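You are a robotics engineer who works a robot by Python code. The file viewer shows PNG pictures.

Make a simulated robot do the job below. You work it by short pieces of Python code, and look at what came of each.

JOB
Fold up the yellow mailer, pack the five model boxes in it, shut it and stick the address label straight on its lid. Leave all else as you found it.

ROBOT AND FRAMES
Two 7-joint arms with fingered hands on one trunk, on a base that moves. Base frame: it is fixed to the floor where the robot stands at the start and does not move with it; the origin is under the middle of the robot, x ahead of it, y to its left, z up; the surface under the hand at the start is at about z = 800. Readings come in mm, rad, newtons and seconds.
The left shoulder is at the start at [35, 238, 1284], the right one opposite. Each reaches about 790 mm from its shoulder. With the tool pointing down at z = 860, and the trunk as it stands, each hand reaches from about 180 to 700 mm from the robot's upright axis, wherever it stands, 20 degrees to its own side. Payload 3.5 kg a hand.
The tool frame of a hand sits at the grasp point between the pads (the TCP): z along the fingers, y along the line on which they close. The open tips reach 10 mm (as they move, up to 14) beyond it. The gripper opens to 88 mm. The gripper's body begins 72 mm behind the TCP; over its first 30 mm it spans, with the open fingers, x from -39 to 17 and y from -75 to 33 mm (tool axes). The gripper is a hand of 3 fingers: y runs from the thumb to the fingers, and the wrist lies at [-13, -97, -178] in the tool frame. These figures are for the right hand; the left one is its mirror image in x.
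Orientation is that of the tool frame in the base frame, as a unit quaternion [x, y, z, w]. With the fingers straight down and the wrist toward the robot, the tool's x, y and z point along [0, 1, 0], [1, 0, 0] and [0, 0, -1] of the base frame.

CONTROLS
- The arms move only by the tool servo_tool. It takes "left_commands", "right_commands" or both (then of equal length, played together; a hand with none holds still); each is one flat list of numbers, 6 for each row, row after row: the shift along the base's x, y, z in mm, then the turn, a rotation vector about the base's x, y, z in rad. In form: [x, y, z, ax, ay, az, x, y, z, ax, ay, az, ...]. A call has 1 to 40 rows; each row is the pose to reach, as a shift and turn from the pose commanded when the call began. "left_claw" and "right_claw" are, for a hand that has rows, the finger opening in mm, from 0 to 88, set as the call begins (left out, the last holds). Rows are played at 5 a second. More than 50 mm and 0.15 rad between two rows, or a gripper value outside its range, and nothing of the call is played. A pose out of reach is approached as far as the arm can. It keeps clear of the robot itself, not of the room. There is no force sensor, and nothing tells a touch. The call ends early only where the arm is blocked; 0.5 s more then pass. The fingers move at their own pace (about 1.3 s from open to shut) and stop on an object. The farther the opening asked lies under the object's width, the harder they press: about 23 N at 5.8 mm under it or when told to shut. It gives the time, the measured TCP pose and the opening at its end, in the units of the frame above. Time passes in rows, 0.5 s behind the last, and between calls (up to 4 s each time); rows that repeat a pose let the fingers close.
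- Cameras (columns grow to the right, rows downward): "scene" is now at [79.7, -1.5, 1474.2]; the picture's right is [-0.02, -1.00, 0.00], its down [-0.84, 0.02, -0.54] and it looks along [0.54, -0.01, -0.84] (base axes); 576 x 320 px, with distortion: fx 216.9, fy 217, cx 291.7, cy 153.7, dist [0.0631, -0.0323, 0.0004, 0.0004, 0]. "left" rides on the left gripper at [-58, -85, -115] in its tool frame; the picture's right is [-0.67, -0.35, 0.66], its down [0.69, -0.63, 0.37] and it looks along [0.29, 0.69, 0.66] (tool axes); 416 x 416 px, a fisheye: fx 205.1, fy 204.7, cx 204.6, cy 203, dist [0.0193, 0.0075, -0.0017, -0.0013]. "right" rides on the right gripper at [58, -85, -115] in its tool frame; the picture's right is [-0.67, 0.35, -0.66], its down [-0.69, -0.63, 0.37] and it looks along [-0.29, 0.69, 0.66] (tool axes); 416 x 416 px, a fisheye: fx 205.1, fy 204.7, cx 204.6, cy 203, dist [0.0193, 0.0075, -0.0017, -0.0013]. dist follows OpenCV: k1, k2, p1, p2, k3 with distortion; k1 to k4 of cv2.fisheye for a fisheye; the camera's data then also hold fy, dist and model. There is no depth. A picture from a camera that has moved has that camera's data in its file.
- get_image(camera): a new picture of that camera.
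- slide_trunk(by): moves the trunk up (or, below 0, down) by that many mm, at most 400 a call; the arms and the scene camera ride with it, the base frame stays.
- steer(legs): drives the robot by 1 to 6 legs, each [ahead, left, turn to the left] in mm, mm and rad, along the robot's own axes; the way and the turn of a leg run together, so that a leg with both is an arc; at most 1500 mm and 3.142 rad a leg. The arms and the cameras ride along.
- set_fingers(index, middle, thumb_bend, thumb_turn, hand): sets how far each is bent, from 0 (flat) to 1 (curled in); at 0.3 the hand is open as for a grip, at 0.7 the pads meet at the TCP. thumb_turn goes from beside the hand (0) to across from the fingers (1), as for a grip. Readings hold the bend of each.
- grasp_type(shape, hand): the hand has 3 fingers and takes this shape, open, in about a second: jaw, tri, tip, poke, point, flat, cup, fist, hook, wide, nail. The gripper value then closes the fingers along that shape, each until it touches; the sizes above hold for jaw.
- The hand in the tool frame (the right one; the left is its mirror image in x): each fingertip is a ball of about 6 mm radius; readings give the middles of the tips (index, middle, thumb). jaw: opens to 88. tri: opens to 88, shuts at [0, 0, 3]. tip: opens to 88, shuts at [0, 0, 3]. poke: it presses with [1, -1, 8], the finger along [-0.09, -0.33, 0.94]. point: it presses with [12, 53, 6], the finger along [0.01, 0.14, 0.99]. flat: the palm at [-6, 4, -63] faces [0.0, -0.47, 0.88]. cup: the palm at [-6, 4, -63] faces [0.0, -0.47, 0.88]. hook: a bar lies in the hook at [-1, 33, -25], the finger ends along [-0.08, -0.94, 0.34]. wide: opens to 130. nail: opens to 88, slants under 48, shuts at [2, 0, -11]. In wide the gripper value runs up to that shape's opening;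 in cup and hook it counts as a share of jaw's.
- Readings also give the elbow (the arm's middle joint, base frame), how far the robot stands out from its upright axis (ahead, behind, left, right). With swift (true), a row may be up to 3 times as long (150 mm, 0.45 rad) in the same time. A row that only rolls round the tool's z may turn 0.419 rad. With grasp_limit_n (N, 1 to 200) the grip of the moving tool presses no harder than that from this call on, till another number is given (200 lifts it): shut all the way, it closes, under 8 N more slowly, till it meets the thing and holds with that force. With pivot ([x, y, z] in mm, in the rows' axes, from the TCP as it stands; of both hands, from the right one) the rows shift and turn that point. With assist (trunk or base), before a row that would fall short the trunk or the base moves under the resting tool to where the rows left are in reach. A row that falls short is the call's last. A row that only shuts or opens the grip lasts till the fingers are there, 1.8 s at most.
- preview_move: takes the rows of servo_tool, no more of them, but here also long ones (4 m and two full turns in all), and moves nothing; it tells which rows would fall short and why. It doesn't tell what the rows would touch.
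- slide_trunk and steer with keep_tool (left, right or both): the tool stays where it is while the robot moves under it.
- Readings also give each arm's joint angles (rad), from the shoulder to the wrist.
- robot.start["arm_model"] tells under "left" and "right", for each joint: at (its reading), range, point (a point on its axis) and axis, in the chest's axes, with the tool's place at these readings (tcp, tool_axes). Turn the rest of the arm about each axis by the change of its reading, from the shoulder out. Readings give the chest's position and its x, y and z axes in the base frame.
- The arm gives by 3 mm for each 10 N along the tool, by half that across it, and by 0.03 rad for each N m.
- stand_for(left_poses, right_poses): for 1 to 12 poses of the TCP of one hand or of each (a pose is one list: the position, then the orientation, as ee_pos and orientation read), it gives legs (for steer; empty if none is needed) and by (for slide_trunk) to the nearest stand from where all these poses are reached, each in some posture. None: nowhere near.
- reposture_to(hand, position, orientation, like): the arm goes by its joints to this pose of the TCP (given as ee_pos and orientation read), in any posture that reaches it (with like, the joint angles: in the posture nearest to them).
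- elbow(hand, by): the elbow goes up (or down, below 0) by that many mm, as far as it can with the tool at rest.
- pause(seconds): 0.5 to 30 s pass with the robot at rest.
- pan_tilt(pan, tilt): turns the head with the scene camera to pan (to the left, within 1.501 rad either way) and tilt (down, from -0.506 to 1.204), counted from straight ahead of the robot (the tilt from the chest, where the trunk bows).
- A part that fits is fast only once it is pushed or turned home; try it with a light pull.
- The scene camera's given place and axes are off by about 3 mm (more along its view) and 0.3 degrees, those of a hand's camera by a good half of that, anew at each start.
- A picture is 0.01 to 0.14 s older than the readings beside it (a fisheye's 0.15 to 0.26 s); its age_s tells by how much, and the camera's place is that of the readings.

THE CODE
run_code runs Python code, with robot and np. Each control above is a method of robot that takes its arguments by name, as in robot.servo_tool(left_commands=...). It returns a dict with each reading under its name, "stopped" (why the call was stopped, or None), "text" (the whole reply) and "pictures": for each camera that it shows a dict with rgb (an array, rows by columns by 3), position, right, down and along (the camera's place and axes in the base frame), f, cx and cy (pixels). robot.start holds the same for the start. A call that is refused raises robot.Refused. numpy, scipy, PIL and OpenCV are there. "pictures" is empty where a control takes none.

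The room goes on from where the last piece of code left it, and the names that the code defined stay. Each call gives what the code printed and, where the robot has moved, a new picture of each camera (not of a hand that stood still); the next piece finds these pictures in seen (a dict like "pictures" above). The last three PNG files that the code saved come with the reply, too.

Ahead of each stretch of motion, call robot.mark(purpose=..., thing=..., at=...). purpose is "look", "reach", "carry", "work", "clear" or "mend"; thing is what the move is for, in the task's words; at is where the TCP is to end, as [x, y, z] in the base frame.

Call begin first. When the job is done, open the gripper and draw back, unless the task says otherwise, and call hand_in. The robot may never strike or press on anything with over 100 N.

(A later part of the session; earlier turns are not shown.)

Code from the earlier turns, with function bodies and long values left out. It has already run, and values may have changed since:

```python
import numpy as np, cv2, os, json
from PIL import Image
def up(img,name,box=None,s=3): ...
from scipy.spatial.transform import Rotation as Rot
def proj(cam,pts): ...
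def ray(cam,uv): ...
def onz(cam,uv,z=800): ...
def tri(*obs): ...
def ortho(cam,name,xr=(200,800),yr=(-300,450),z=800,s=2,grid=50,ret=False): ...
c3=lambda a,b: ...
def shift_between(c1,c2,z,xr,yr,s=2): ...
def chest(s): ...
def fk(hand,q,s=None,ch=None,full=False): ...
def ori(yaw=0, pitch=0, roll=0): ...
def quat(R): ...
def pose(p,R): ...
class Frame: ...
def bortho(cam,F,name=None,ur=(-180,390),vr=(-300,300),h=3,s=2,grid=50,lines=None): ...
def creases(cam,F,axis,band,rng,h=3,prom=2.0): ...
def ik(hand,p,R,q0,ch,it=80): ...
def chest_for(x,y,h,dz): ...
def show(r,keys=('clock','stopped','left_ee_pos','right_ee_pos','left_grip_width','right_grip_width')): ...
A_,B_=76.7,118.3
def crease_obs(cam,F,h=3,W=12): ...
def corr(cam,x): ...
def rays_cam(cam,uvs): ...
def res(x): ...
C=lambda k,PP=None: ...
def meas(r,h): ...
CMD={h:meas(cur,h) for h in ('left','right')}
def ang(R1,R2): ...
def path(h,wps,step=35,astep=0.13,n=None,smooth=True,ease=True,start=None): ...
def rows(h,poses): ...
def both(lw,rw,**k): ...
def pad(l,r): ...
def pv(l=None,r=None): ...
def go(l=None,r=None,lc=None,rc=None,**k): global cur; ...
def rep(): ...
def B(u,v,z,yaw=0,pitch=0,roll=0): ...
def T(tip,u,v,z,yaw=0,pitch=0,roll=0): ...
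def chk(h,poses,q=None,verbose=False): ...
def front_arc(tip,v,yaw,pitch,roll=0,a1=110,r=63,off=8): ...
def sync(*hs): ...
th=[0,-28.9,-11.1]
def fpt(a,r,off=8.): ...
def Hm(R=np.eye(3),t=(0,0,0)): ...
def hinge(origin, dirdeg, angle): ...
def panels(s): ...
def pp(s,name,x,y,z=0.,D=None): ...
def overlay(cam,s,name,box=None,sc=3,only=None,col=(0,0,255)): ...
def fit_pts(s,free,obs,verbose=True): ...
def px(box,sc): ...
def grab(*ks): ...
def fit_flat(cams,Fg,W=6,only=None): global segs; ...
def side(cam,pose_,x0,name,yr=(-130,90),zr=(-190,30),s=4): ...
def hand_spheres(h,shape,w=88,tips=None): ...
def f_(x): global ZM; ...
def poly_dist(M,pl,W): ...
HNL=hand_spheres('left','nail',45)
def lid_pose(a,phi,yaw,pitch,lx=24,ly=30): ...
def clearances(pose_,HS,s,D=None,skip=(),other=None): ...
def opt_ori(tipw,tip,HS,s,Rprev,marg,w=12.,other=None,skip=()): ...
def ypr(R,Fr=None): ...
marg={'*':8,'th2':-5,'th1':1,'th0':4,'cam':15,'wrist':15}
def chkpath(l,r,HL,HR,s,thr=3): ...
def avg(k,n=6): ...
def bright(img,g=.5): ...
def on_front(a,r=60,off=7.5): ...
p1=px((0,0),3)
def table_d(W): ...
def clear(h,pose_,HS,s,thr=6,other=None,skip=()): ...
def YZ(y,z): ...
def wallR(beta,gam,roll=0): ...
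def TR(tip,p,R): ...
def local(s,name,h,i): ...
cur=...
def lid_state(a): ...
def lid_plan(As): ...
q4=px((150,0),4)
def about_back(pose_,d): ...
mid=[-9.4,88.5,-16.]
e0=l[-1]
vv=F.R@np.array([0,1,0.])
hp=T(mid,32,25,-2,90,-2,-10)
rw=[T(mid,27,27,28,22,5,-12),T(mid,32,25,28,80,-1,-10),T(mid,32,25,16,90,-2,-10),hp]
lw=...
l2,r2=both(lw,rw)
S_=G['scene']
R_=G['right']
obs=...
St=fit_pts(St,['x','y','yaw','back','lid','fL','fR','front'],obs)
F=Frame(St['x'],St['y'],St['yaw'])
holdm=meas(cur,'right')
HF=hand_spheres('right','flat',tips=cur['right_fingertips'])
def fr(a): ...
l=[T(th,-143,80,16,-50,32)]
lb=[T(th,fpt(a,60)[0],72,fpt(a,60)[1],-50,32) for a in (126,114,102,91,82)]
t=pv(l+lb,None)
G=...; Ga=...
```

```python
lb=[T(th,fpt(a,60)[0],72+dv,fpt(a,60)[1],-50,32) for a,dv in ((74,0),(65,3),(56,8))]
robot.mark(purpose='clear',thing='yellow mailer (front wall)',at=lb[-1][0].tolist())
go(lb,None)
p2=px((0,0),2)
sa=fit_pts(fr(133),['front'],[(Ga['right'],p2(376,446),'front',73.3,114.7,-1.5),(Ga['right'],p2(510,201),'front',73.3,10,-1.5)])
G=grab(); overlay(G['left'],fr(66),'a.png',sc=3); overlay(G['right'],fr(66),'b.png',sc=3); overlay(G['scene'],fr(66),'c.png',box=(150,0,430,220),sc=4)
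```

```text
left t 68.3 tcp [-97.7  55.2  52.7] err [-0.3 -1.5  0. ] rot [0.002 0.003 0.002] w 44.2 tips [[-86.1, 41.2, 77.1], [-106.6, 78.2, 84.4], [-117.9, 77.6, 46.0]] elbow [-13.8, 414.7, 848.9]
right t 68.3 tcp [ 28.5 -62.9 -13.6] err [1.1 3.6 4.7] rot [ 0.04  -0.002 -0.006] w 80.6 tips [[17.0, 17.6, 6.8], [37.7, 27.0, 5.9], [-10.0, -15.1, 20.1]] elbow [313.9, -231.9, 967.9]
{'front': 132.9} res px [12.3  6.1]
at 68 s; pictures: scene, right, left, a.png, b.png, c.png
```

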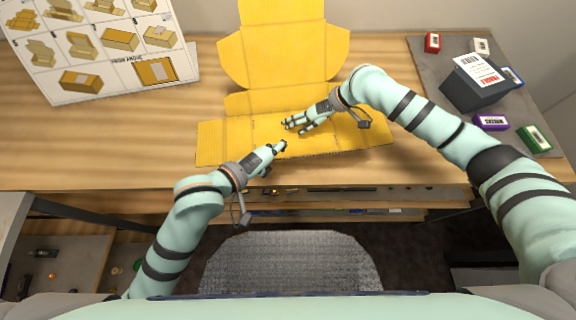

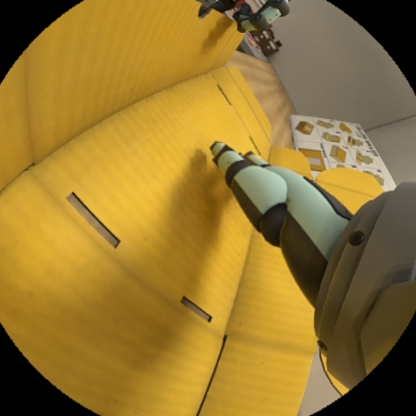

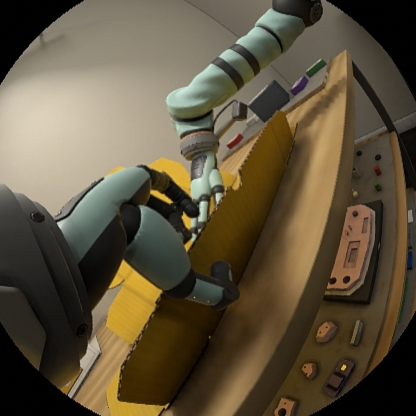

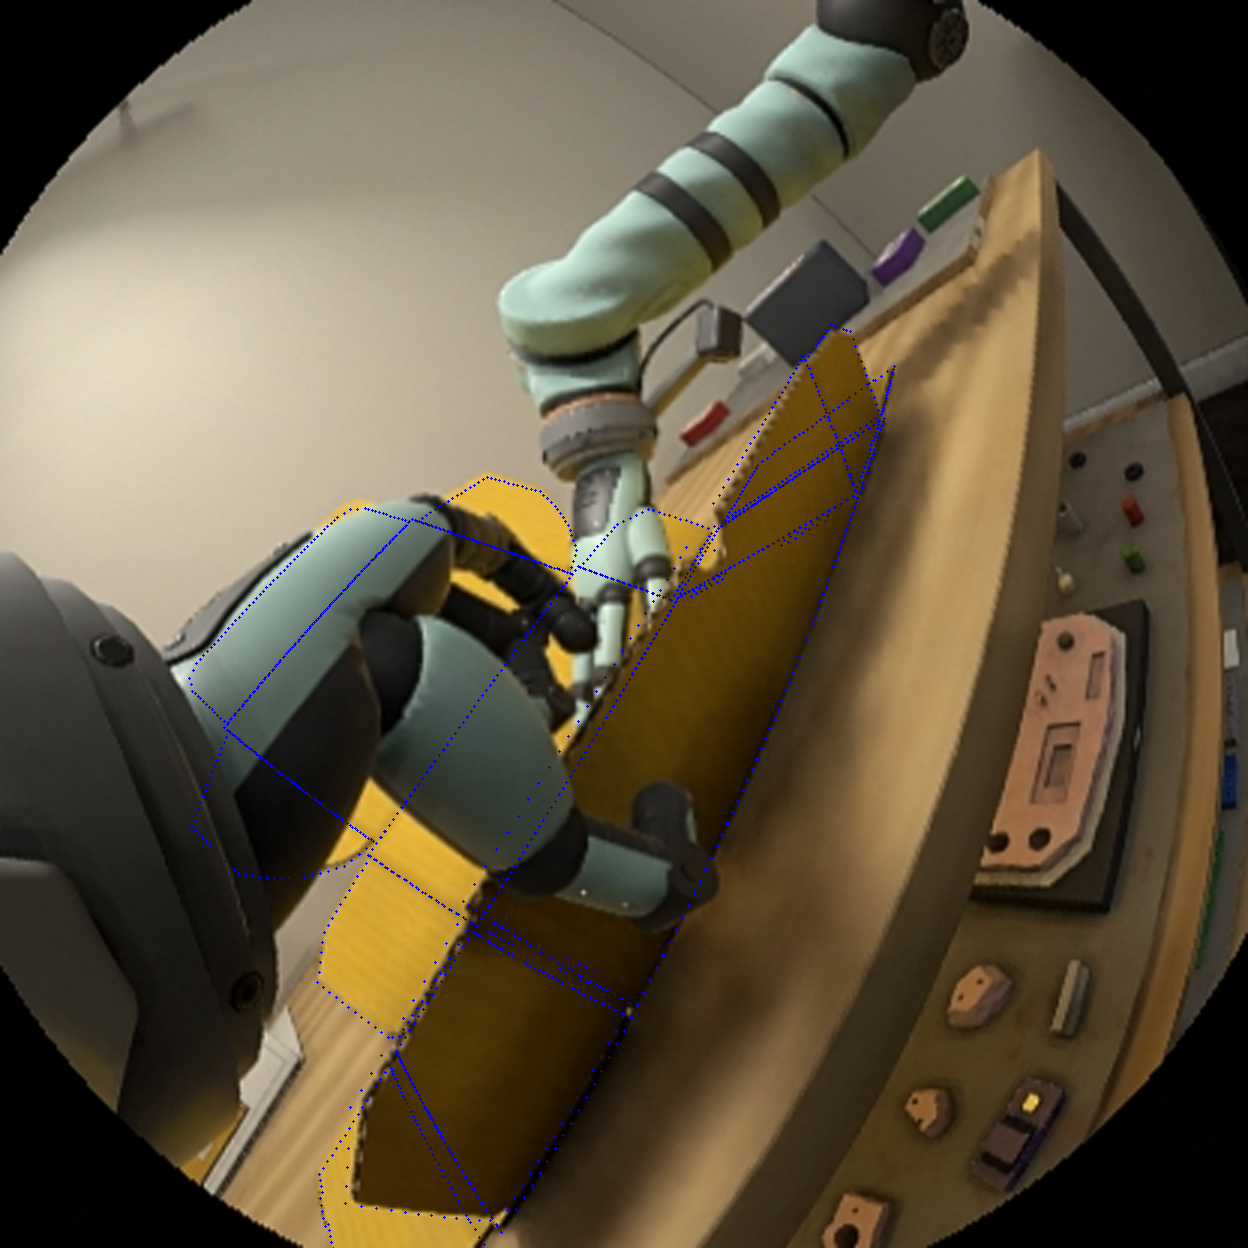

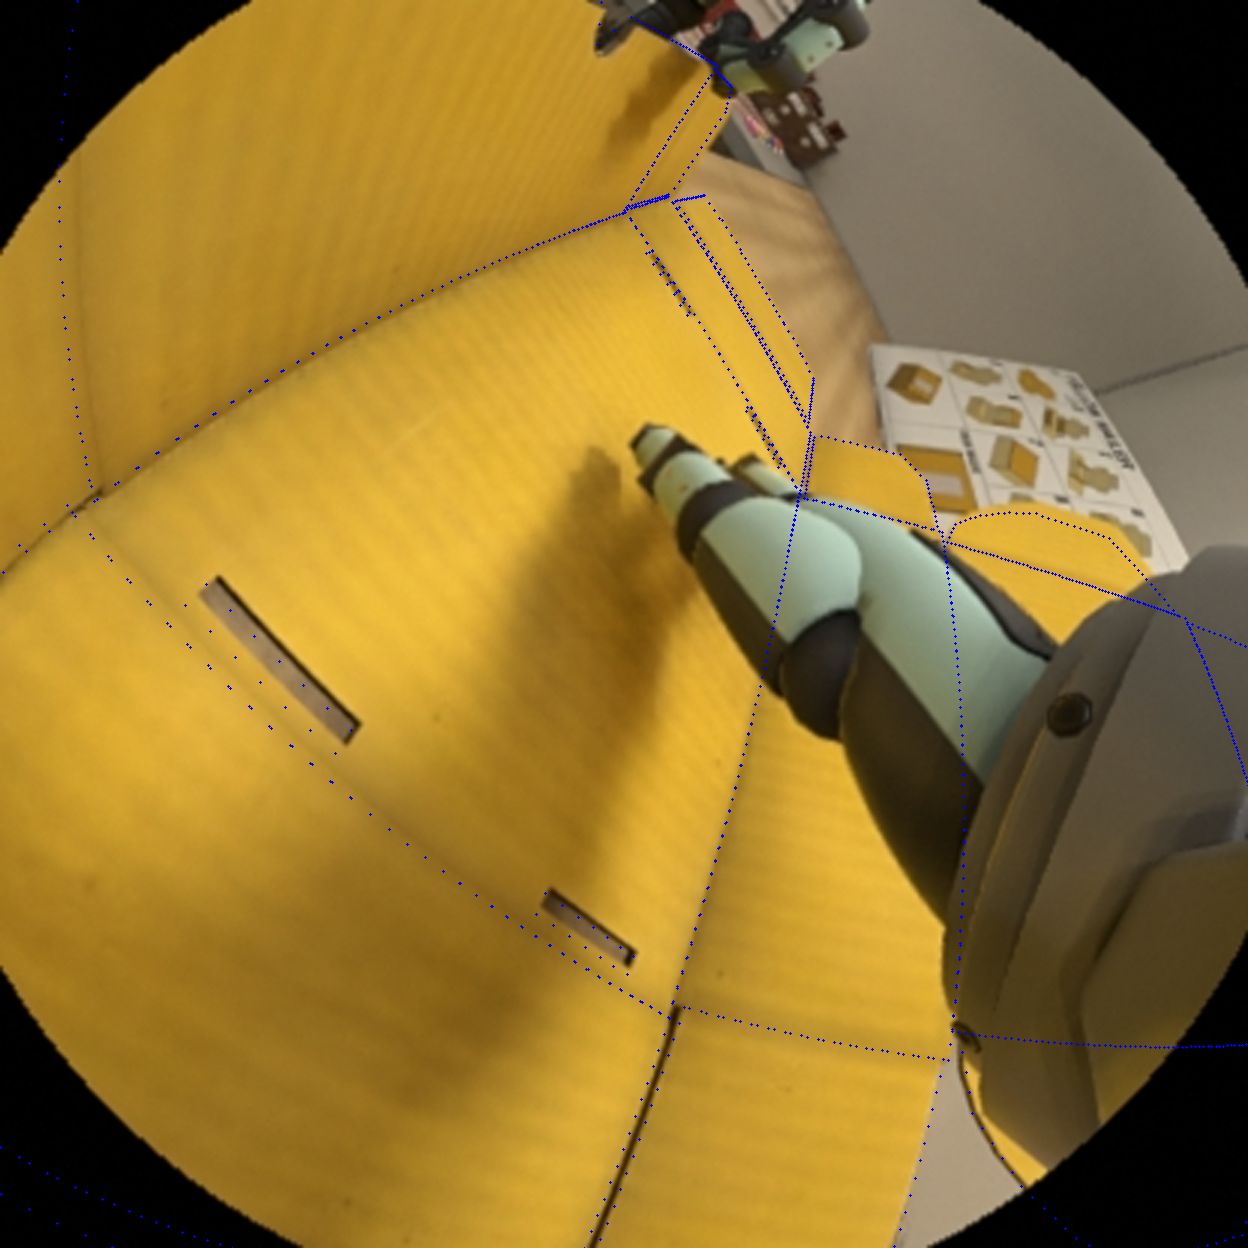

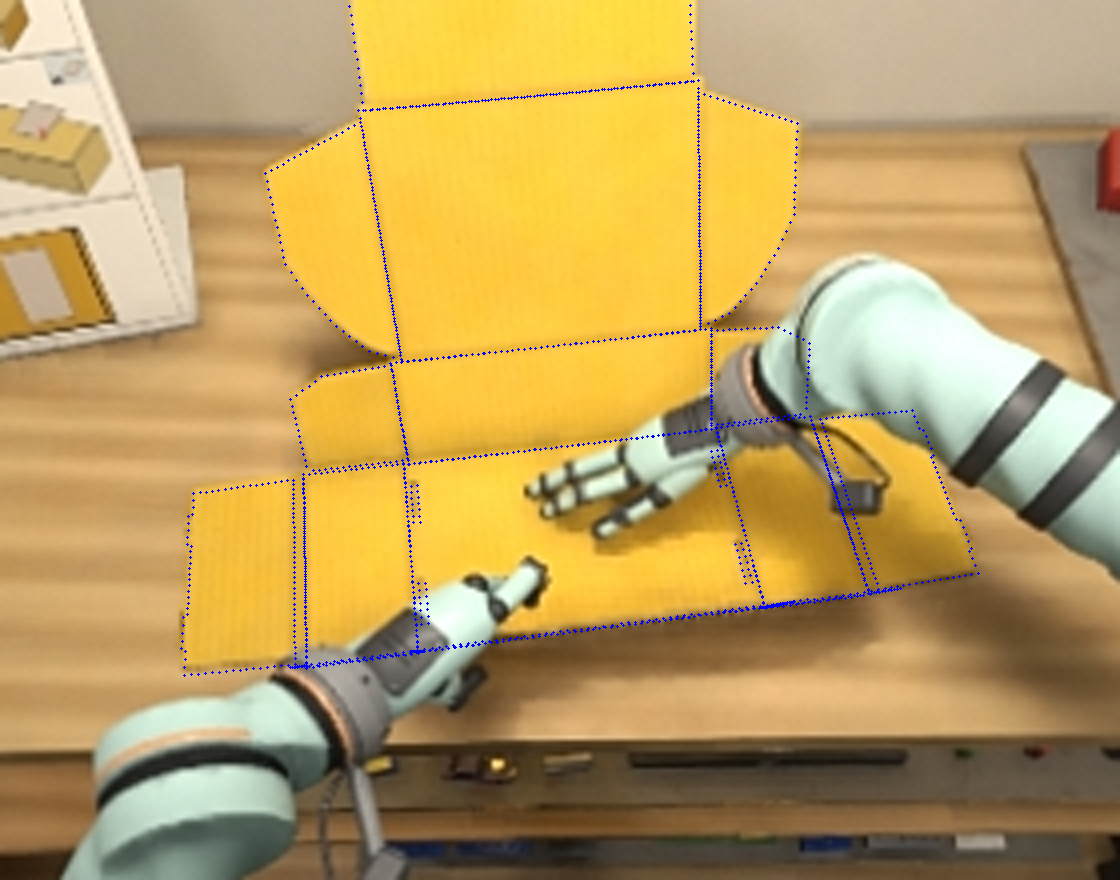

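```python
St['front']=66; St.update(fL=0,fR=0,lid=-1,back=54)
mid=[-9.4,88.5,-16.]; ixF=[9.6,80.5,-20.5]; HF=hand_spheres('right','flat',tips=[0,0,[34,46.7,-40]])
# left index lays the front wall down, then goes to the lid's flap
ixN=[0,28.3,-11.1]
def lid_state(a,front=33):
    s=dict(St); e=np.clip((a-58)/50.,0,1); s.update(back=a,lid=3.6*e,fL=11*e,front=front); return s
hside=T(mid,-4,-136,8,90,0,-10)
def lid_pose(a,off=-7.8,lx=27,ly=33,pr=True):
    s=lid_state(a); tipw=pp(s,'fL',lx,-ly,off)
    yaw=np.interp(a,[0,50,133],[-76,-84,-100]); pitch=np.interp(a,[0,40,133],[33,40,62]); phi=a*0.72
    Rg=F.R@Rot.from_euler('y',-phi,degrees=True).as_matrix()@ori(yaw,pitch)
    po=opt_ori(tipw,th,HNL,s,Rg,dict(marg,th0=8),w=25)
    if pr: print(a,F.l(tipw).round(0),clear('left',po,HNL,s,thr=6),clear('right',hside,HF,s,thr=8,skip=('oR','base','sR')))
    return po
LPin=lid_pose(54,off=-13); LPs=[lid_pose(a) for a in (58,70,82,94,106,116,125,133)]
fa=[T(ixN,on_front(a,58,8)[0],45,on_front(a,58,8)[1],-50,pt) for a,pt in ((68,22),(55,16),(40,12),(26,10),(14,10))]
for a,po in zip((66,55,40,26,14),fa): print(a,clear('left',po,HNL,fr(a),thr=5))
E,Q,PT=chk('left',path('left',fa+[T(th,-120,150,100,-60,25),T(th,60,200,110,-75,38),(LPin[0]+F.R@[0,35,0],LPin[1]),LPin]+LPs)); print(E.max(),Q[:,3].min(),Q[:,3].max())
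# right hand on the back of the back wall
for yaw,pitch,roll in ((55,-25,0),(65,-20,0),(70,-15,10),(45,-30,-10),(60,-28,-5)):
    out=[]
    for a in (133,150,175):
        s=lid_state(a); s.update(lid=0,fL=0); po=TR(mid,F.l(pp(s,'back',60,-70,-8)),F.ori(yaw,pitch,roll)); E,Q,PT=chk('right',path('right',[po]))
        out.append((a,clear('right',po,HF,s,thr=6),round(E[-1],1),round(Q[-1,3],2),round(Q[-1,5],2)))
    print(yaw,pitch,roll,out)
```

```text
54 [150. 134.  80.] {'th1-fL-': 3.2, 'th2-fL-': 4.8, 'th0-fL+': 5.9} {'ix2-table': -1.7, 'mi2-table': 2.3}
58 [139. 134.  87.] {'th2-fL-': -0.4, 'th1-fL-': 0.0} {'ix2-table': -1.7, 'mi2-table': 2.3}
70 [119. 134.  99.] {'th2-fL-': -0.4, 'th1-fL-': 1.1, 'th0-fL+': 5.9} {'ix2-table': -1.7, 'mi2-table': 2.3}
82 [ 96. 135. 106.] {'th2-fL-': -0.5, 'th1-fL-': 2.9} {'ix2-table': -1.7, 'mi2-table': 2.3}
94 [ 72. 135. 108.] {'th2-fL-': -0.5, 'th1-fL-': 5.1} {'ix2-table': -1.7, 'mi2-table': 2.3}
106 [ 48. 135. 104.] {'th2-fL-': -0.5} {'ix2-table': -1.7, 'mi2-table': 2.3}
116 [ 31. 135.  97.] {'th2-fL-': -0.5} {'ix2-table': -1.7, 'mi2-table': 2.3}
125 [ 16. 135.  89.] {'th2-fL-': -0.5} {'ix2-table': -1.7, 'mi2-table': 2.3}
133 [  5. 135.  79.] {'th2-fL-': -0.5} {'ix2-table': -1.7, 'mi2-table': 2.3}
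66 {'mi1-front+': -6.6, 'mi2-front+': -6.5, 'ix2-front+': 2.1}
55 {'mi1-front+': -4.8, 'mi2-front+': -3.9, 'ix2-front+': 0.1}
40 {'ix2-front+': 0.0, 'mi1-front+': 0.2, 'mi2-front+': 1.2}
26 {'ix2-front+': 0.0, 'mi1-front+': 4.4}
14 {'ix2-front+': -0.0}
22.975965060282896 1.2639087078664266 2.443215643074899
55 -25 0 [(133, {'ix2-lid-': -6.0, 'th2-lid-': -6.0, 'ix1-lid-': -4.4, 'th1-lid-': -4.2, 'ix2-back+': -3.7, 'mi2-back-': 1.6, 'ix0-lid-': 4.1, 'th0-lid-': 4.8}, np.float64(0.0), np.float64(1.82), np.float64(-1.7)), (150, {'ix2-lid-': -6.0, 'ix2-back+': -4.1, 'mi2-back-': 1.0, 'ix1-lid-': 4.2}, np.float64(0.0), np.float64(1.87), np.float64(-1.68)), (175, {'ix2-lid-': -1.2, 'mi2-back-': 0.1, 'ix2-back-': 0.4, 'mi2-base+': 5.1, 'ix2-base+': 5.5}, np.float64(0.0), np.float64(1.89), np.float64(-1.66))]
65 -20 0 [(133, {'th1-lid-': -6.2, 'ix2-lid-': -6.0, 'th2-lid+': -6.0, 'ix1-lid-': -5.9, 'ix2-back+': -1.9, 'mi2-back-': 1.6, 'th1-fR-': 1.9, 'ix0-lid-': 2.6, 'th0-fR-': 3.5, 'th0-lid-': 4.4}, np.float64(0.3), np.float64(1.78), np.float64(-1.61)), (150, {'ix2-lid-': -6.0, 'ix2-back+': -2.5, 'mi2-back-': 1.1, 'ix1-lid-': 2.8}, np.float64(0.2), np.float64(1.83), np.float64(-1.59)), (175, {'ix2-lid-': -1.3, 'mi2-back-': 0.2, 'ix2-back-': 1.7, 'mi2-base+': 5.2, 'ix2-base+': 5.5}, np.float64(0.2), np.float64(1.84), np.float64(-1.56))]
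70 -15 10 [(133, {'ix2-lid-': -6.0, 'th2-lid-': -5.4, 'ix1-lid-': -2.2, 'ix2-back+': -2.1, 'mi2-back-': 1.4, 'th1-lid-': 1.6, 'th1-fR-': 2.2, 'th2-fR-': 4.0}, np.float64(0.3), np.float64(1.58), np.float64(-1.63)), (150, {'ix2-lid-': -6.0, 'ix2-back-': -0.2, 'mi2-back-': 0.9}, np.float64(0.2), np.float64(1.62), np.float64(-1.6)), (175, {'mi2-back-': 0.0, 'ix2-lid-': 2.4, 'ix2-back-': 4.8, 'mi2-base+': 5.0}, np.float64(0.2), np.float64(1.64), np.float64(-1.56))]
45 -30 -10 [(133, {'th1-lid-': -8.0, 'cam-tuck-': -6.6, 'ix1-lid-': -6.5, 'ix2-lid-': -6.0, 'th2-lid+': -6.0, 'ix2-back+': -4.6, 'th0-lid-': -2.8, 'ix0-lid-': 0.4, 'mi2-back-': 1.7}, np.float64(0.0), np.float64(1.93), np.float64(-1.9)), (150, {'ix2-lid-': -6.0, 'ix2-back+': -5.7, 'mi2-back-': 1.2, 'ix1-lid-': 1.4, 'th2-lid-': 3.3}, np.float64(0.0), np.float64(1.97), np.float64(-1.9)), (175, {'ix2-lid-': -4.7, 'ix2-back-': -4.3, 'mi2-back-': 0.2, 'ix2-base+': 1.7, 'ix2-table': 4.7, 'mi2-base+': 5.2}, np.float64(0.0), np.float64(1.99), np.float64(-1.89))]
60 -28 -5 [(133, {'th1-lid-': -6.4, 'ix1-lid-': -6.3, 'ix2-lid-': -6.0, 'th2-lid-': -6.0, 'ix2-back+': -2.1, 'mi2-back-': 1.6, 'ix0-lid-': 2.2, 'th0-lid-': 3.8}, np.float64(0.0), np.float64(1.84), np.float64(-1.76)), (150, {'ix2-lid+': -6.0, 'ix2-back+': -3.8, 'mi2-back-': 1.1, 'ix1-lid-': 2.2, 'th2-lid-': 5.8}, np.float64(0.0), np.float64(1.89), np.float64(-1.75)), (175, {'ix2-lid-': -3.2, 'ix2-back-': -0.3, 'mi2-back-': 0.1, 'ix2-base+': 3.6, 'mi2-base+': 5.1}, np.float64(0.0), np.float64(1.91), np.float64(-1.72))]
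at 68 s; pictures: none, as the robot has not moved
```

```python
import inspect, time
G=grab()
overlay(G['scene'],St,'s.png',box=(130,40,400,260),sc=4)
up(G['left']['rgb'],'l.png',s=2); up(G['right']['rgb'],'r.png',s=2)
rep()
```

```text
left t 68.3 tcp [-97.7  55.2  52.7] err [-0.3 -1.5  0. ] rot [0.002 0.003 0.002] w 44.2 tips [[-86.1, 41.2, 77.1], [-106.6, 78.2, 84.4], [-117.9, 77.6, 46.0]] elbow [-13.8, 414.7, 848.9]
right t 68.3 tcp [ 28.5 -62.9 -13.6] err [1.1 3.6 4.7] rot [ 0.04  -0.002 -0.006] w 80.6 tips [[17.0, 17.6, 6.8], [37.7, 27.0, 5.9], [-10.0, -15.1, 20.1]] elbow [313.9, -231.9, 967.9]
at 68 s; pictures: s.png, l.png, r.png
```

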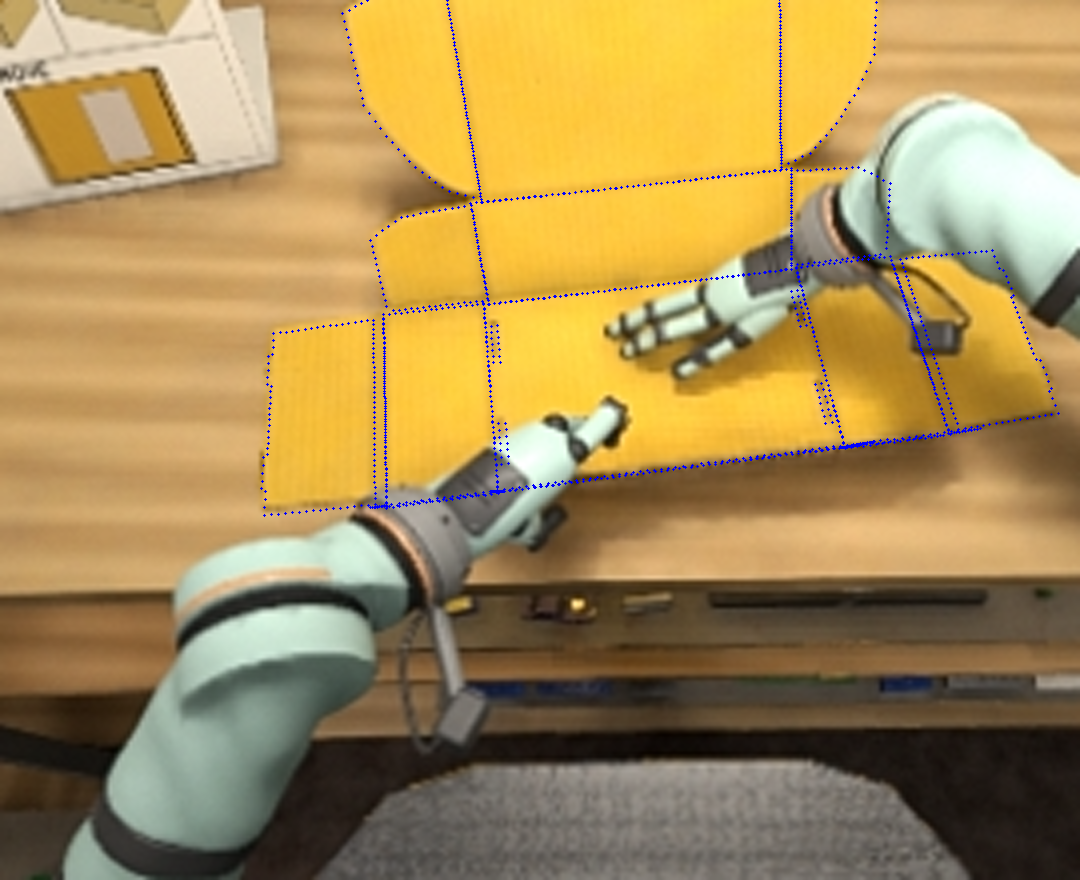

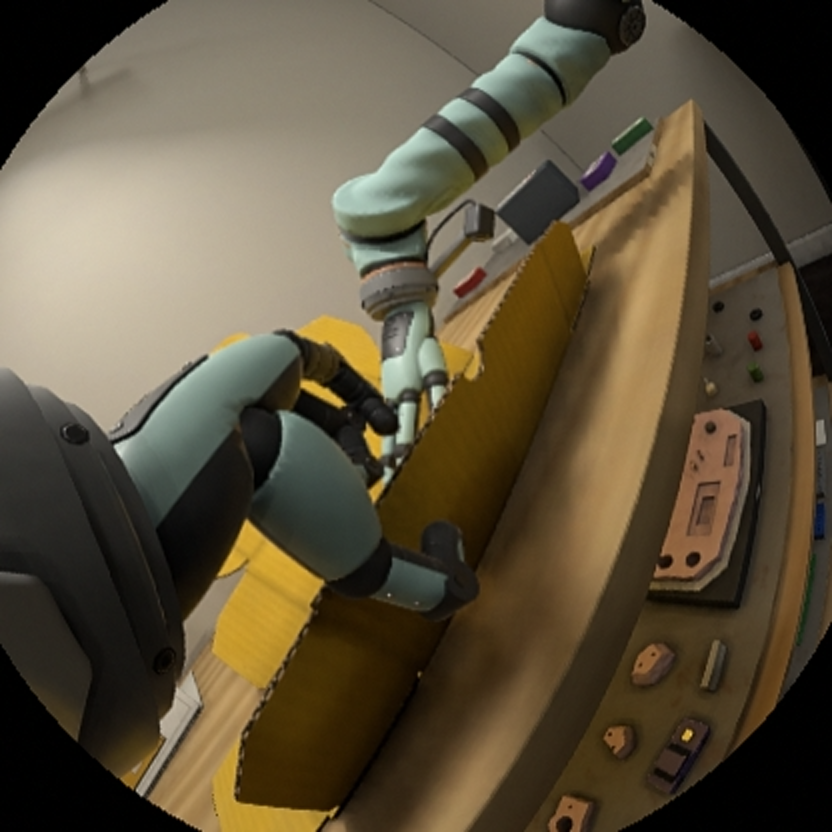

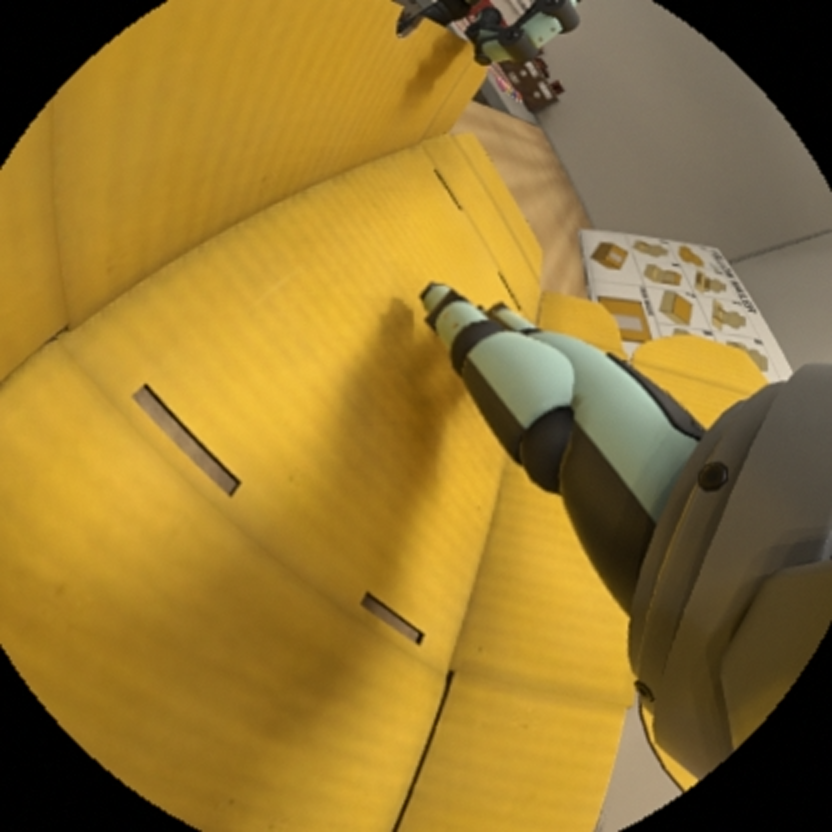

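```python
midL=np.array([9.4,88.5,-16]); HFL=hand_spheres('left','flat',tips=[[0,0,0],[0,0,0],[-33.6,46.7,-39.9]]); HF=hand_spheres('right','flat',tips=[[0,0,0],[0,0,0],[33.6,46.7,-39.9]])
def DM(d,m):
    """orientation from finger direction d and palm normal m (box axes)"""
    d=np.array(d,float); d/=np.linalg.norm(d); m=np.array(m,float); m-=d*(m@d); m/=np.linalg.norm(m)
    return YZ(.8*d-.6*m,.6*d+.8*m)
def nb(a): a=np.radians(a); return np.array([-np.sin(a),0,np.cos(a)])
def eb(a): a=np.radians(a); return np.array([np.cos(a),0,np.sin(a)])
def bpt(a,r,v,off=7.5): return np.array([A_,v,1.5])+r*eb(a)-off*nb(a)
def sign_d(W):
    a=np.array([635,461.]); b=np.array([498,842.]); t=np.clip((W[...,:2]-a)@(b-a)/((b-a)@(b-a)),0,1); return np.linalg.norm(W[...,:2]-(a+t[...,None]*(b-a)),axis=-1)
def armchk(h,poses,q=None,show=True,every=1):
    q=np.array(cur[h+'_joint angles']) if q is None else q; ch=chest(cur); out=[]
    for i,(p,R) in enumerate(poses):
        q,e,pts=ik(h,p,R,q,ch); el,wr=pts[3],pts[5]; W=el+(wr-el)*np.linspace(0,1,12)[:,None]
        out.append((e,table_d(W).min()-48,sign_d(W).min()-55,np.linalg.norm(wr-pts[1])))
        if show and (i%every==0 or i==len(poses)-1): print(i,'err %.1f table %.0f sign %.0f reach %.0f'%out[-1],'wrist',F.l(wr).round(0),'elbow',el.round(0),q.round(2))
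    return q,np.array(out)
aa=[54,75,90,120,150,177]
def padL(a,r=None,off=7.5,v=95):
    r=np.interp(a,[54,70,115,177],[62,64,54,54]) if r is None else r
    d=[np.interp(a,aa,[.0,-.12,-.17,-.10,.03,.15]),-.97,np.interp(a,aa,[-.13,-.13,-.15,-.27,-.42,-.5])]
    return TR(midL,bpt(a,r,v,off),DM(d,nb(a-np.interp(a,[54,120,177],[15,20,8]))))
def bst(a):
    s=dict(St); s['back']=a
    if a>159: s['lid']=-(a-159)*1.0; s['front']=66-(a-159)*1.2
    return s
hfar=lambda z:T(mid,10,-212,z,90,-2,-10)
for a in [54,65,75,90,105,120,135,150,165,177]:
    po=padL(a); print(a,clear('left',po,HFL,bst(a),thr=5),clear('right',hfar(8),HF,bst(a),thr=15,skip=('iR','sR','oR')))
# entry
pin=[TR(midL,[95,225,95],DM([.35,-.9,-.25],nb(75))),TR(midL,[135,205,52],DM([.2,-.97,-.14],nb(45))),TR(midL,[136,150,48],DM([.1,-.97,-.13],nb(39))),padL(54,off=20)]
up1=(CMD['left'][0]+F.R@np.array([-8,10,45]),CMD['left'][1])
l1=path('left',[up1,pin[0]]); print(len(l1))
q,_=armchk('left',l1,every=3)
l2=path('left',pin[1:]+[padL(a) for a in (58,70,85,100,115,130,145,160,177)],start=pin[0]); print(len(l2))
q,_=armchk('left',l2,q,every=2)
```

```text
54 {'mi0-eBL-': -6.6, 'th1-fL-': -5.2, 'mi1-eBL-': -3.3, 'th2-fL-': -3.2, 'palm-eBL-': -2.3, 'mi1-back-': -1.9, 'mi2-back-': -0.9, 'mi2-eBL-': -0.9, 'ix0-fL-': 1.5, 'ix1-fL-': 2.5, 'ix2-fL-': 4.8} {'ix2-table': -1.7, 'mi2-table': 2.2, 'ix1-table': 10.6, 'mi1-table': 14.6}
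65 {'th1-fL-': -1.1, 'mi0-eBL-': -1.0, 'mi1-back-': -0.3, 'mi1-eBL-': -0.3, 'mi2-back-': 0.4, 'mi2-eBL-': 0.7, 'th2-fL-': 1.5, 'palm-eBL-': 3.0} {'ix2-table': -1.7, 'mi2-table': 2.2, 'ix1-table': 10.6, 'mi1-table': 14.6}
75 {'mi2-back-': 0.3, 'mi1-back-': 1.3, 'mi1-eBL-': 1.3, 'mi2-eBL-': 2.3, 'mi0-eBL-': 2.6, 'th1-fL-': 4.7} {'ix2-table': -1.7, 'mi2-table': 2.2, 'ix1-table': 10.6, 'mi1-table': 14.6}
90 {'mi2-back-': 0.2, 'mi1-back-': 3.0, 'mi1-eBL-': 3.0, 'mi2-eBL-': 3.9} {'ix2-table': -1.7, 'mi2-table': 2.2, 'ix1-table': 10.6, 'mi1-table': 14.6}
105 {'mi2-back-': 0.1, 'mi1-back-': 3.2, 'mi1-eBL-': 3.2, 'mi2-eBL-': 4.1} {'ix2-table': -1.7, 'mi2-table': 2.2, 'ix1-table': 10.6, 'mi1-table': 14.6}
120 {'mi2-back-': 0.0, 'mi1-back-': 3.9, 'mi1-eBL-': 3.9, 'mi2-eBL-': 4.6} {'ix2-table': -1.7, 'mi2-table': 2.2, 'ix1-table': 10.6, 'mi1-table': 14.6}
135 {'mi2-back-': 0.1, 'mi1-back-': 4.8, 'mi1-eBL-': 4.8} {'ix2-table': -1.7, 'mi2-table': 2.2, 'ix1-table': 10.6, 'mi1-table': 14.6}
150 {'mi2-back-': 0.1, 'ix2-back-': 5.0, 'ix2-lid-': 5.0} {'ix2-table': -1.7, 'mi2-table': 2.2, 'ix1-table': 10.6, 'mi1-table': 14.6}
165 {'mi2-back-': 0.1, 'ix2-lid-': 3.7, 'ix2-back-': 3.9} {'ix2-table': -1.7, 'mi2-table': 2.2, 'ix1-table': 10.6, 'mi1-table': 14.6}
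177 {'mi2-back-': 0.0, 'ix2-lid-': 2.0, 'mi2-base+': 2.8, 'ix2-back-': 3.1} {'ix2-table': -1.7, 'mi2-table': 2.2, 'ix1-table': 10.6, 'mi1-table': 14.6}
16
0 err 0.0 table 138 sign 393 reach 259 wrist [-205.  204.  172.] elbow [-11. 413. 847.] [-0.08  0.24 -0.5   2.43  0.61 -1.09  0.12]
3 err 16.5 table 145 sign 348 reach 259 wrist [-164.  241.  201.] elbow [ 18. 247. 861.] [-0.06 -0.37 -0.02  2.43  1.2  -1.87  0.01]
6 err 0.0 table 134 sign 315 reach 262 wrist [-138.  288.  218.] elbow [ 57. 295. 846.] [ 0.11 -0.23  0.19  2.42  1.58 -2.15  0.62]
9 err 0.0 table 105 sign 259 reach 313 wrist [-88. 344. 205.] elbow [ 82. 374. 842.] [ 0.2   0.02  0.32  2.22  1.92 -2.14  0.99]
12 err 0.0 table 80 sign 194 reach 385 wrist [-30. 403. 179.] elbow [103. 437. 856.] [ 0.28  0.22  0.39  1.92  2.19 -2.09  1.18]
15 err 0.0 table 66 sign 133 reach 458 wrist [ 24. 454. 150.] elbow [132. 481. 880.] [ 0.38  0.38  0.39  1.56  2.4  -2.09  1.28]
26
0 err 0.3 table 62 sign 124 reach 470 wrist [ 34. 456. 141.] elbow [138. 484. 883.] [ 0.4   0.4   0.38  1.49  2.42 -2.09  1.3 ]
2 err 0.0 table 52 sign 90 reach 514 wrist [ 68. 457. 104.] elbow [166. 489. 897.] [ 0.5   0.43  0.32  1.22  2.53 -2.11  1.37]
4 err 0.0 table 25 sign 65 reach 547 wrist [ 94. 448.  73.] elbow [196. 487. 914.] [ 0.6   0.44  0.26  0.96  2.64 -2.13  1.47]
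6 err 0.1 table 15 sign 43 reach 564 wrist [125. 378.  63.] elbow [235. 458. 927.] [ 0.74  0.36  0.17  0.8   2.63 -2.14  1.51]
8 err 0.0 table 22 sign 40 reach 563 wrist [133. 340.  70.] elbow [244. 442. 929.] [ 0.77  0.32  0.12  0.81  2.65 -2.23  1.49]
10 err 0.0 table 34 sign 31 reach 565 wrist [143. 336.  82.] elbow [253. 443. 938.] [ 0.81  0.33  0.1   0.78  2.73 -2.41  1.38]
12 err 0.0 table 45 sign 38 reach 554 wrist [136. 334.  93.] elbow [244. 443. 929.] [ 0.77  0.32  0.11  0.9   2.72 -2.51  1.26]
14 err 0.0 table 59 sign 58 reach 531 wrist [116. 331. 107.] elbow [222. 436. 909.] [ 0.68  0.28  0.16  1.1   2.59 -2.53  1.14]
16 err 0.0 table 52 sign 82 reach 504 wrist [ 93. 328. 121.] elbow [203. 422. 892.] [ 0.61  0.21  0.23  1.29  2.46 -2.58  1.01]
18 err 0.0 table 47 sign 106 reach 478 wrist [ 69. 323. 133.] elbow [186. 403. 878.] [ 0.55  0.13  0.29  1.45  2.33 -2.65  0.87]
20 err 0.0 table 48 sign 130 reach 454 wrist [ 45. 317. 141.] elbow [174. 374. 869.] [ 0.51  0.03  0.36  1.58  2.19 -2.75  0.7 ]
22 err 0.0 table 49 sign 154 reach 433 wrist [ 22. 312. 142.] elbow [164. 338. 865.] [ 0.49 -0.1   0.45  1.69  2.01 -2.81  0.44]
24 err 0.2 table 56 sign 174 reach 416 wrist [  3. 306. 140.] elbow [163. 292. 871.] [ 0.51 -0.27  0.59  1.77  1.73 -2.8   0.04]
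25 err 0.1 table 58 sign 179 reach 412 wrist [ -2. 305. 138.] elbow [165. 277. 877.] [ 0.53 -0.32  0.65  1.79  1.63 -2.79 -0.1 ]
at 68 s; pictures: none, as the robot has not moved
```

```python
def draw_arm(cam,name,box,sc):
    im=cv2.resize(cam['rgb'][box[1]:box[3],box[0]:box[2]],None,fx=sc,fy=sc,interpolation=cv2.INTER_CUBIC)
    for h in ('left','right'):
        p,R,pts,ax=fk(h,np.array(cur[h+'_joint angles']),ch=chest(cur),full=True)
        def dot(W,c,r=2):
            for u in (proj(cam,np.array(W))-box[:2]+.5)*sc-.5:
                if -50<u[0]<3000 and -50<u[1]<3000: cv2.circle(im,(int(u[0]),int(u[1])),r,c,-1)
        w=pts[5]; a=ax[5]; e1=np.cross(a,[0,0,1.]); e1/=np.linalg.norm(e1); e2=np.cross(a,e1); t=np.linspace(0,6.28,50)[:,None]
        dot([w+a*k for k in range(-60,61,10)],(255,0,0),3); dot([w],(255,255,0),5)
        for k,c in ((-40,(0,0,255)),(40,(0,160,0))): dot(w+a*k+40*(np.cos(t)*e1+np.sin(t)*e2),c,1)
        dot(pts[3]+(w-pts[3])*np.linspace(0,1,30)[:,None],(255,0,255),2)
        print(h,'j6 axis',a.round(2),'wrist',w.round(0),'dist',np.linalg.norm(w-cam['position']).round(0))
    Image.fromarray(im).save(name)
draw_arm(G['scene'],'s.png',(120,30,480,300),3); draw_arm(G['left'],'l.png',(120,0,340,200),4)
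```

```text
left j6 axis [-0.91 -0.39  0.12] wrist [222. 292. 954.] dist 421.0
right j6 axis [ 0.82  0.05 -0.57] wrist [501. -15. 966.] dist 534.0
left j6 axis [-0.91 -0.39  0.12] wrist [222. 292. 954.] dist 98.0
right j6 axis [ 0.82  0.05 -0.57] wrist [501. -15. 966.] dist 367.0
at 68 s; pictures: s.png, l.png
```

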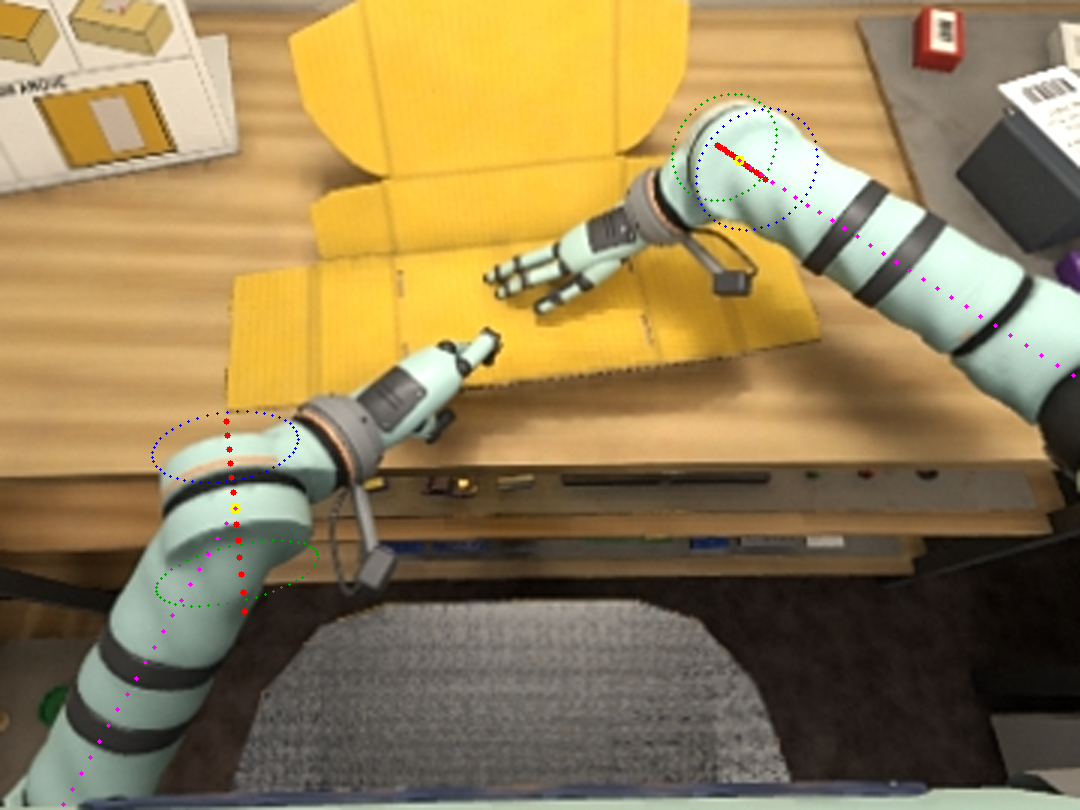

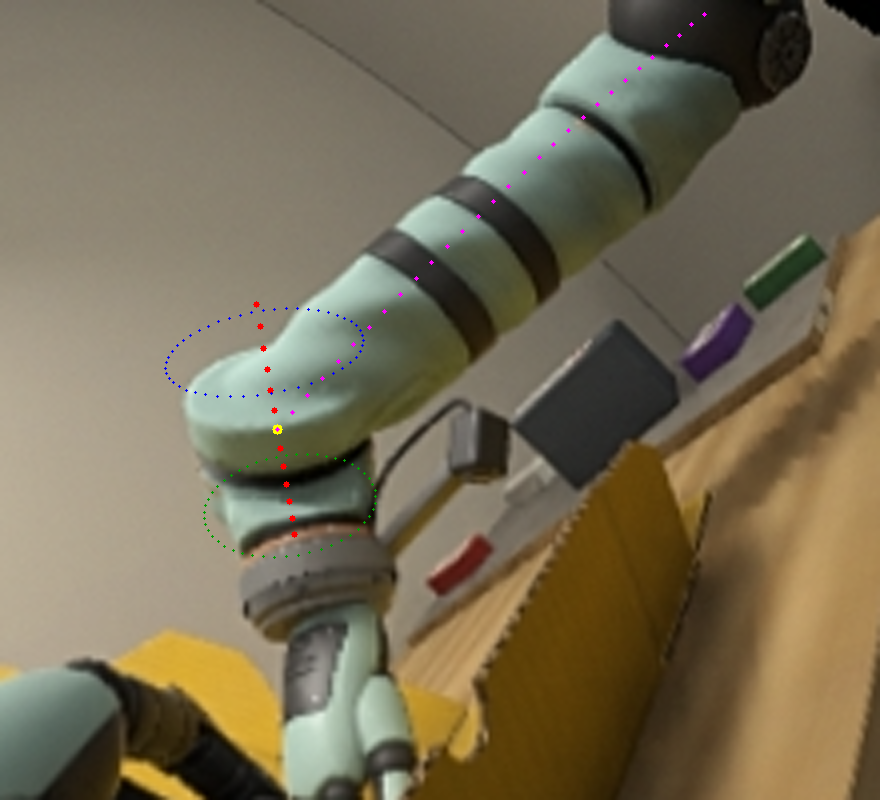

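```python
def padL(a,r=None,off=7.5,v=95):
    r=np.interp(a,[54,70,115,177],[62,64,54,54]) if r is None else r
    d=[np.interp(a,aa,[.02,-.09,-.14,-.06,.10,.25]),-.97,np.interp(a,aa,[-.15,-.14,-.16,-.28,-.40,-.45])]
    return TR(midL,bpt(a,r,v,off),DM(d,nb(a-np.interp(a,[54,120,177],[20,20,8]))))
up1=T(th,-116,82,86,-52,47)
pin=[TR(midL,[105,228,92],DM([.35,-.9,-.25],nb(70))),TR(midL,[138,208,54],DM([.25,-.97,-.17],nb(42))),TR(midL,[136,150,46],DM([.12,-.97,-.16],nb(35))),padL(54,off=22,r=64)]
l1=path('left',[up1,pin[0]])
r1=path('right',[T(mid,30,10,22,90,-2,-10),T(mid,12,-190,26,90,-2,-10),hfar(12),hfar(3),hfar(-2)],n=len(l1))
print(len(l1),len(r1)); chkpath(l1,r1,HNL,HF,St,thr=6)
q,_=armchk('left',l1,every=3); armchk('right',r1,every=4)
l2=path('left',pin[1:],start=pin[0]); chkpath(l2,None,HFL,HF,St,thr=8)
q,_=armchk('left',l2,q,every=2)
l3=[padL(a) for a in (58,70,85,100,115,130,145,160,177)]
for a,po in zip((58,70,85,100,115,130,145,160,177),l3): print(a,clear('left',po,HFL,bst(a),thr=1))
q,_=armchk('left',l3,q)
pv(l1+l2+l3,r1)
```

```text
18 18
  row 1 L {'th2-front-': 5.6} R {'ix2-base-': -6.0, 'ix2-table': -4.9, 'mi2-base+': -3.9, 'mi2-table': -0.9, 'ix1-base+': 4.5}
  row 17 L {} R {'ix2-iR+': -6.0, 'ix2-table': -3.6, 'mi2-iR+': -2.7, 'mi2-table': 0.3, 'ix1-iR+': 5.7}
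  row 18 L {} R {'ix2-table': -11.7, 'mi2-table': -7.8, 'ix2-iR-': -6.0, 'mi2-iR+': -6.0, 'ix1-iR+': -2.4, 'ix1-table': 0.6, 'mi1-iR+': 1.6, 'mi1-table': 4.6}
0 err 0.0 table 123 sign 392 reach 271 wrist [-204.  206.  154.] elbow [-18. 422. 850.] [-0.09  0.27 -0.5   2.39  0.6  -0.92  0.04]
3 err 0.0 table 130 sign 381 reach 260 wrist [-197.  232.  164.] elbow [-13. 451. 857.] [-0.08  0.37 -0.44  2.43  0.78 -0.77  0.08]
6 err 0.0 table 131 sign 340 reach 267 wrist [-159.  262.  184.] elbow [ 18. 480. 865.] [ 0.02  0.45 -0.29  2.4   1.11 -0.95  0.43]
9 err 0.0 table 123 sign 287 reach 300 wrist [-111.  305.  188.] elbow [ 44. 527. 890.] [ 0.1   0.61 -0.18  2.27  1.52 -0.98  0.63]
12 err 0.0 table 114 sign 225 reach 356 wrist [-55. 360. 179.] elbow [ 63. 562. 919.] [ 0.17  0.75 -0.12  2.04  2.01 -1.05  0.68]
15 err 0.0 table 105 sign 158 reach 428 wrist [  4. 423. 159.] elbow [ 90. 582. 943.] [ 0.27  0.84 -0.12  1.71  2.47 -1.27  0.76]
17 err 0.0 table 98 sign 124 reach 469 wrist [ 34. 457. 146.] elbow [110. 587. 956.] [ 0.35  0.88 -0.16  1.5   2.68 -1.44  0.84]
0 err 0.3 table 123 sign 439 reach 455 wrist [   6. -160.  171.] elbow [ 316. -232.  973.] [ 0.86  0.66 -0.8   1.57  1.7  -1.3  -0.6 ]
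4 err 0.2 table 140 sign 478 reach 443 wrist [  -1. -201.  190.] elbow [ 307. -264.  988.] [ 0.83  0.78 -0.76  1.64  1.8  -1.34 -0.65]
8 err 0.0 table 144 sign 541 reach 448 wrist [  -6. -267.  192.] elbow [ 288. -299.  999.] [ 0.76  0.9  -0.68  1.61  1.94 -1.38 -0.8 ]
12 err 0.0 table 144 sign 608 reach 464 wrist [ -11. -339.  192.] elbow [ 270. -324. 1012.] [ 0.7   0.99 -0.6   1.53  2.08 -1.44 -0.97]
16 err 0.0 table 124 sign 659 reach 489 wrist [ -16. -392.  172.] elbow [ 261. -331. 1010.] [ 0.66  1.01 -0.56  1.38  2.16 -1.49 -1.14]
17 err 0.1 table 116 sign 659 reach 492 wrist [ -16. -392.  164.] elbow [ 260. -329. 1006.] [ 0.66  1.   -0.56  1.37  2.15 -1.48 -1.16]
  row 8 L {'mi0-eBL-': 6.7} R {}
  row 9 L {'palm-eBL-': 3.6, 'mi0-eBL-': 5.7} R {}
0 err 0.2 table 90 sign 117 reach 478 wrist [ 41. 458. 138.] elbow [117. 585. 955.] [ 0.38  0.87 -0.18  1.45  2.72 -1.46  0.87]
2 err 0.0 table 61 sign 93 reach 509 wrist [ 65. 456. 109.] elbow [145. 562. 942.] [ 0.46  0.77 -0.17  1.25  2.79 -1.6   1.05]
4 err 0.0 table 34 sign 74 reach 536 wrist [ 85. 448.  82.] elbow [173. 530. 929.] [ 0.54  0.63 -0.08  1.06  2.79 -1.77  1.28]
6 err 0.1 table 21 sign 51 reach 554 wrist [116. 390.  69.] elbow [216. 499. 935.] [ 0.69  0.54 -0.18  0.89  2.83 -1.84  1.39]
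8 err 0.0 table 13 sign 39 reach 568 wrist [135. 340.  61.] elbow [248. 468. 944.] [ 0.8   0.45 -0.23  0.74  2.83 -1.91  1.39]
58 {'mi0-eBL-': -6.6, 'mi1-eBL-': -3.5, 'th1-fL-': -2.8, 'mi1-back-': -2.1, 'mi2-back-': -1.1, 'mi2-eBL-': -1.1, 'th2-fL-': -0.8, 'palm-eBL+': -0.3}
70 {'mi0-eBL-': -0.6, 'mi1-back-': -0.3, 'mi1-eBL-': -0.3, 'mi2-back-': 0.3, 'mi2-eBL-': 0.7}
85 {'mi2-back-': 0.2}
100 {'mi2-back-': 0.1}
115 {'mi2-back-': 0.1}
130 {'mi2-back-': 0.1}
145 {'mi2-back-': 0.1}
160 {'mi2-back-': 0.2}
177 {'mi2-back-': 0.1}
0 err 0.0 table 23 sign 48 reach 555 wrist [125. 340.  71.] elbow [232. 477. 935.] [ 0.74  0.47 -0.22  0.89  2.82 -1.9   1.38]
1 err 0.0 table 33 sign 40 reach 558 wrist [133. 339.  81.] elbow [240. 470. 938.] [ 0.77  0.44 -0.16  0.86  2.81 -2.09  1.31]
2 err 0.1 table 41 sign 39 reach 555 wrist [135. 335.  89.] elbow [241. 470. 939.] [ 0.77  0.44 -0.16  0.88  2.81 -2.22  1.17]
3 err 0.0 table 54 sign 55 reach 536 wrist [119. 333. 102.] elbow [222. 474. 924.] [ 0.69  0.44 -0.11  1.06  2.68 -2.2   1.  ]
4 err 0.0 table 62 sign 77 reach 511 wrist [ 97. 331. 115.] elbow [199. 472. 907.] [ 0.6   0.41 -0.05  1.24  2.5  -2.17  0.85]
5 err 0.1 table 55 sign 107 reach 480 wrist [ 68. 327. 128.] elbow [174. 462. 889.] [ 0.51  0.36  0.02  1.44  2.29 -2.16  0.67]
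6 err 0.2 table 51 sign 139 reach 448 wrist [ 36. 321. 136.] elbow [150. 442. 871.] [ 0.43  0.28  0.09  1.61  2.07 -2.16  0.46]
7 err 0.2 table 49 sign 170 reach 423 wrist [  6. 315. 136.] elbow [127. 412. 856.] [ 0.35  0.17  0.15  1.74  1.85 -2.16  0.19]
8 err 0.0 table 48 sign 201 reach 402 wrist [-24. 307. 128.] elbow [105. 372. 846.] [ 0.28  0.02  0.22  1.84  1.57 -2.1  -0.21]
preview: every row is in reach
left fingertips at the last pose, as now bent (base frame): [[425.0, 280.0, 795.0], [416.0, 317.0, 815.0], [393.0, 326.0, 784.0]]
right fingertips at the last pose, as now bent (base frame): [[499.0, -76.0, 801.0], [517.0, -62.0, 799.0], [481.0, -113.0, 815.0]]
at 68 s; pictures: scene
```

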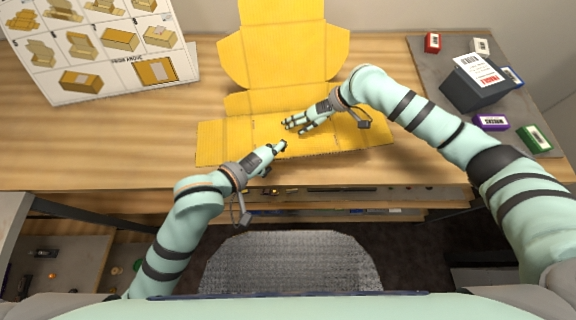

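```python
r1=path('right',[T(mid,30,15,22,90,-2,-10),T(mid,12,-185,28,90,-2,-10),hfar(14),hfar(4),hfar(-3)],n=len(l1))
robot.mark(purpose='reach',thing='back wall of the yellow mailer',at=[float(x) for x in l1[-1][0]])
go(l1,r1)
cur=robot.grasp_type(shape='flat',hand='left'); rep(); print(cur['left_fingertips'],cur['left_joint angles'],cur['left_bend'])
G=grab(); overlay(G['scene'],St,'s.png',box=(130,20,420,240),sc=4); overlay(G['left'],St,'l.png',sc=2); overlay(G['right'],St,'r.png',sc=2)
```

```text
left t 72.4 tcp [ 29.5 254.3 133.4] err [ 0.3 -0.5  0.1] rot [-0.002  0.    -0.003] w 44.5 tips [[57.7, 250.4, 122.8], [43.6, 291.0, 124.7], [11.4, 277.0, 144.2]] elbow [108.7, 582.4, 949.2]
right t 72.4 tcp [   2.6 -300.7  -12.6] err [-0.4  0.3  4.7] rot [ 0.032 -0.001 -0.007] w 0.0 tips [[-10.0, -218.4, 7.2], [10.1, -210.1, 6.8], [-36.9, -253.4, 20.8]] elbow [256.0, -332.0, 1009.8]
left t 73.3 tcp [ 29.9 254.7 133.1] err [ 0.7 -0.2 -0.2] rot [-0.003 -0.002 -0.002] w 80.5 tips [[103.3, 231.6, 113.3], [103.8, 226.1, 92.9], [97.3, 261.5, 154.6]] elbow [109.7, 584.1, 950.9]
right t 73.3 tcp [   1.8 -299.3  -14. ] err [-1.1  1.7  3.3] rot [ 0.031  0.002 -0.007] w 0.0 tips [[-9.2, -215.8, 6.8], [8.6, -209.3, 6.8], [-37.5, -251.9, 19.4]] elbow [258.0, -333.9, 1004.6]
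[[-9.2, 77.1, -17.1], [9.0, 87.3, -13.8], [-42.0, 43.3, -37.7]] [0.339, 0.86, -0.12, 1.513, 2.667, -1.459, 0.864] [0.05, 0.01, 0.33, 0.12]
at 73 s; pictures: scene, right, left, s.png, l.png, r.png
```

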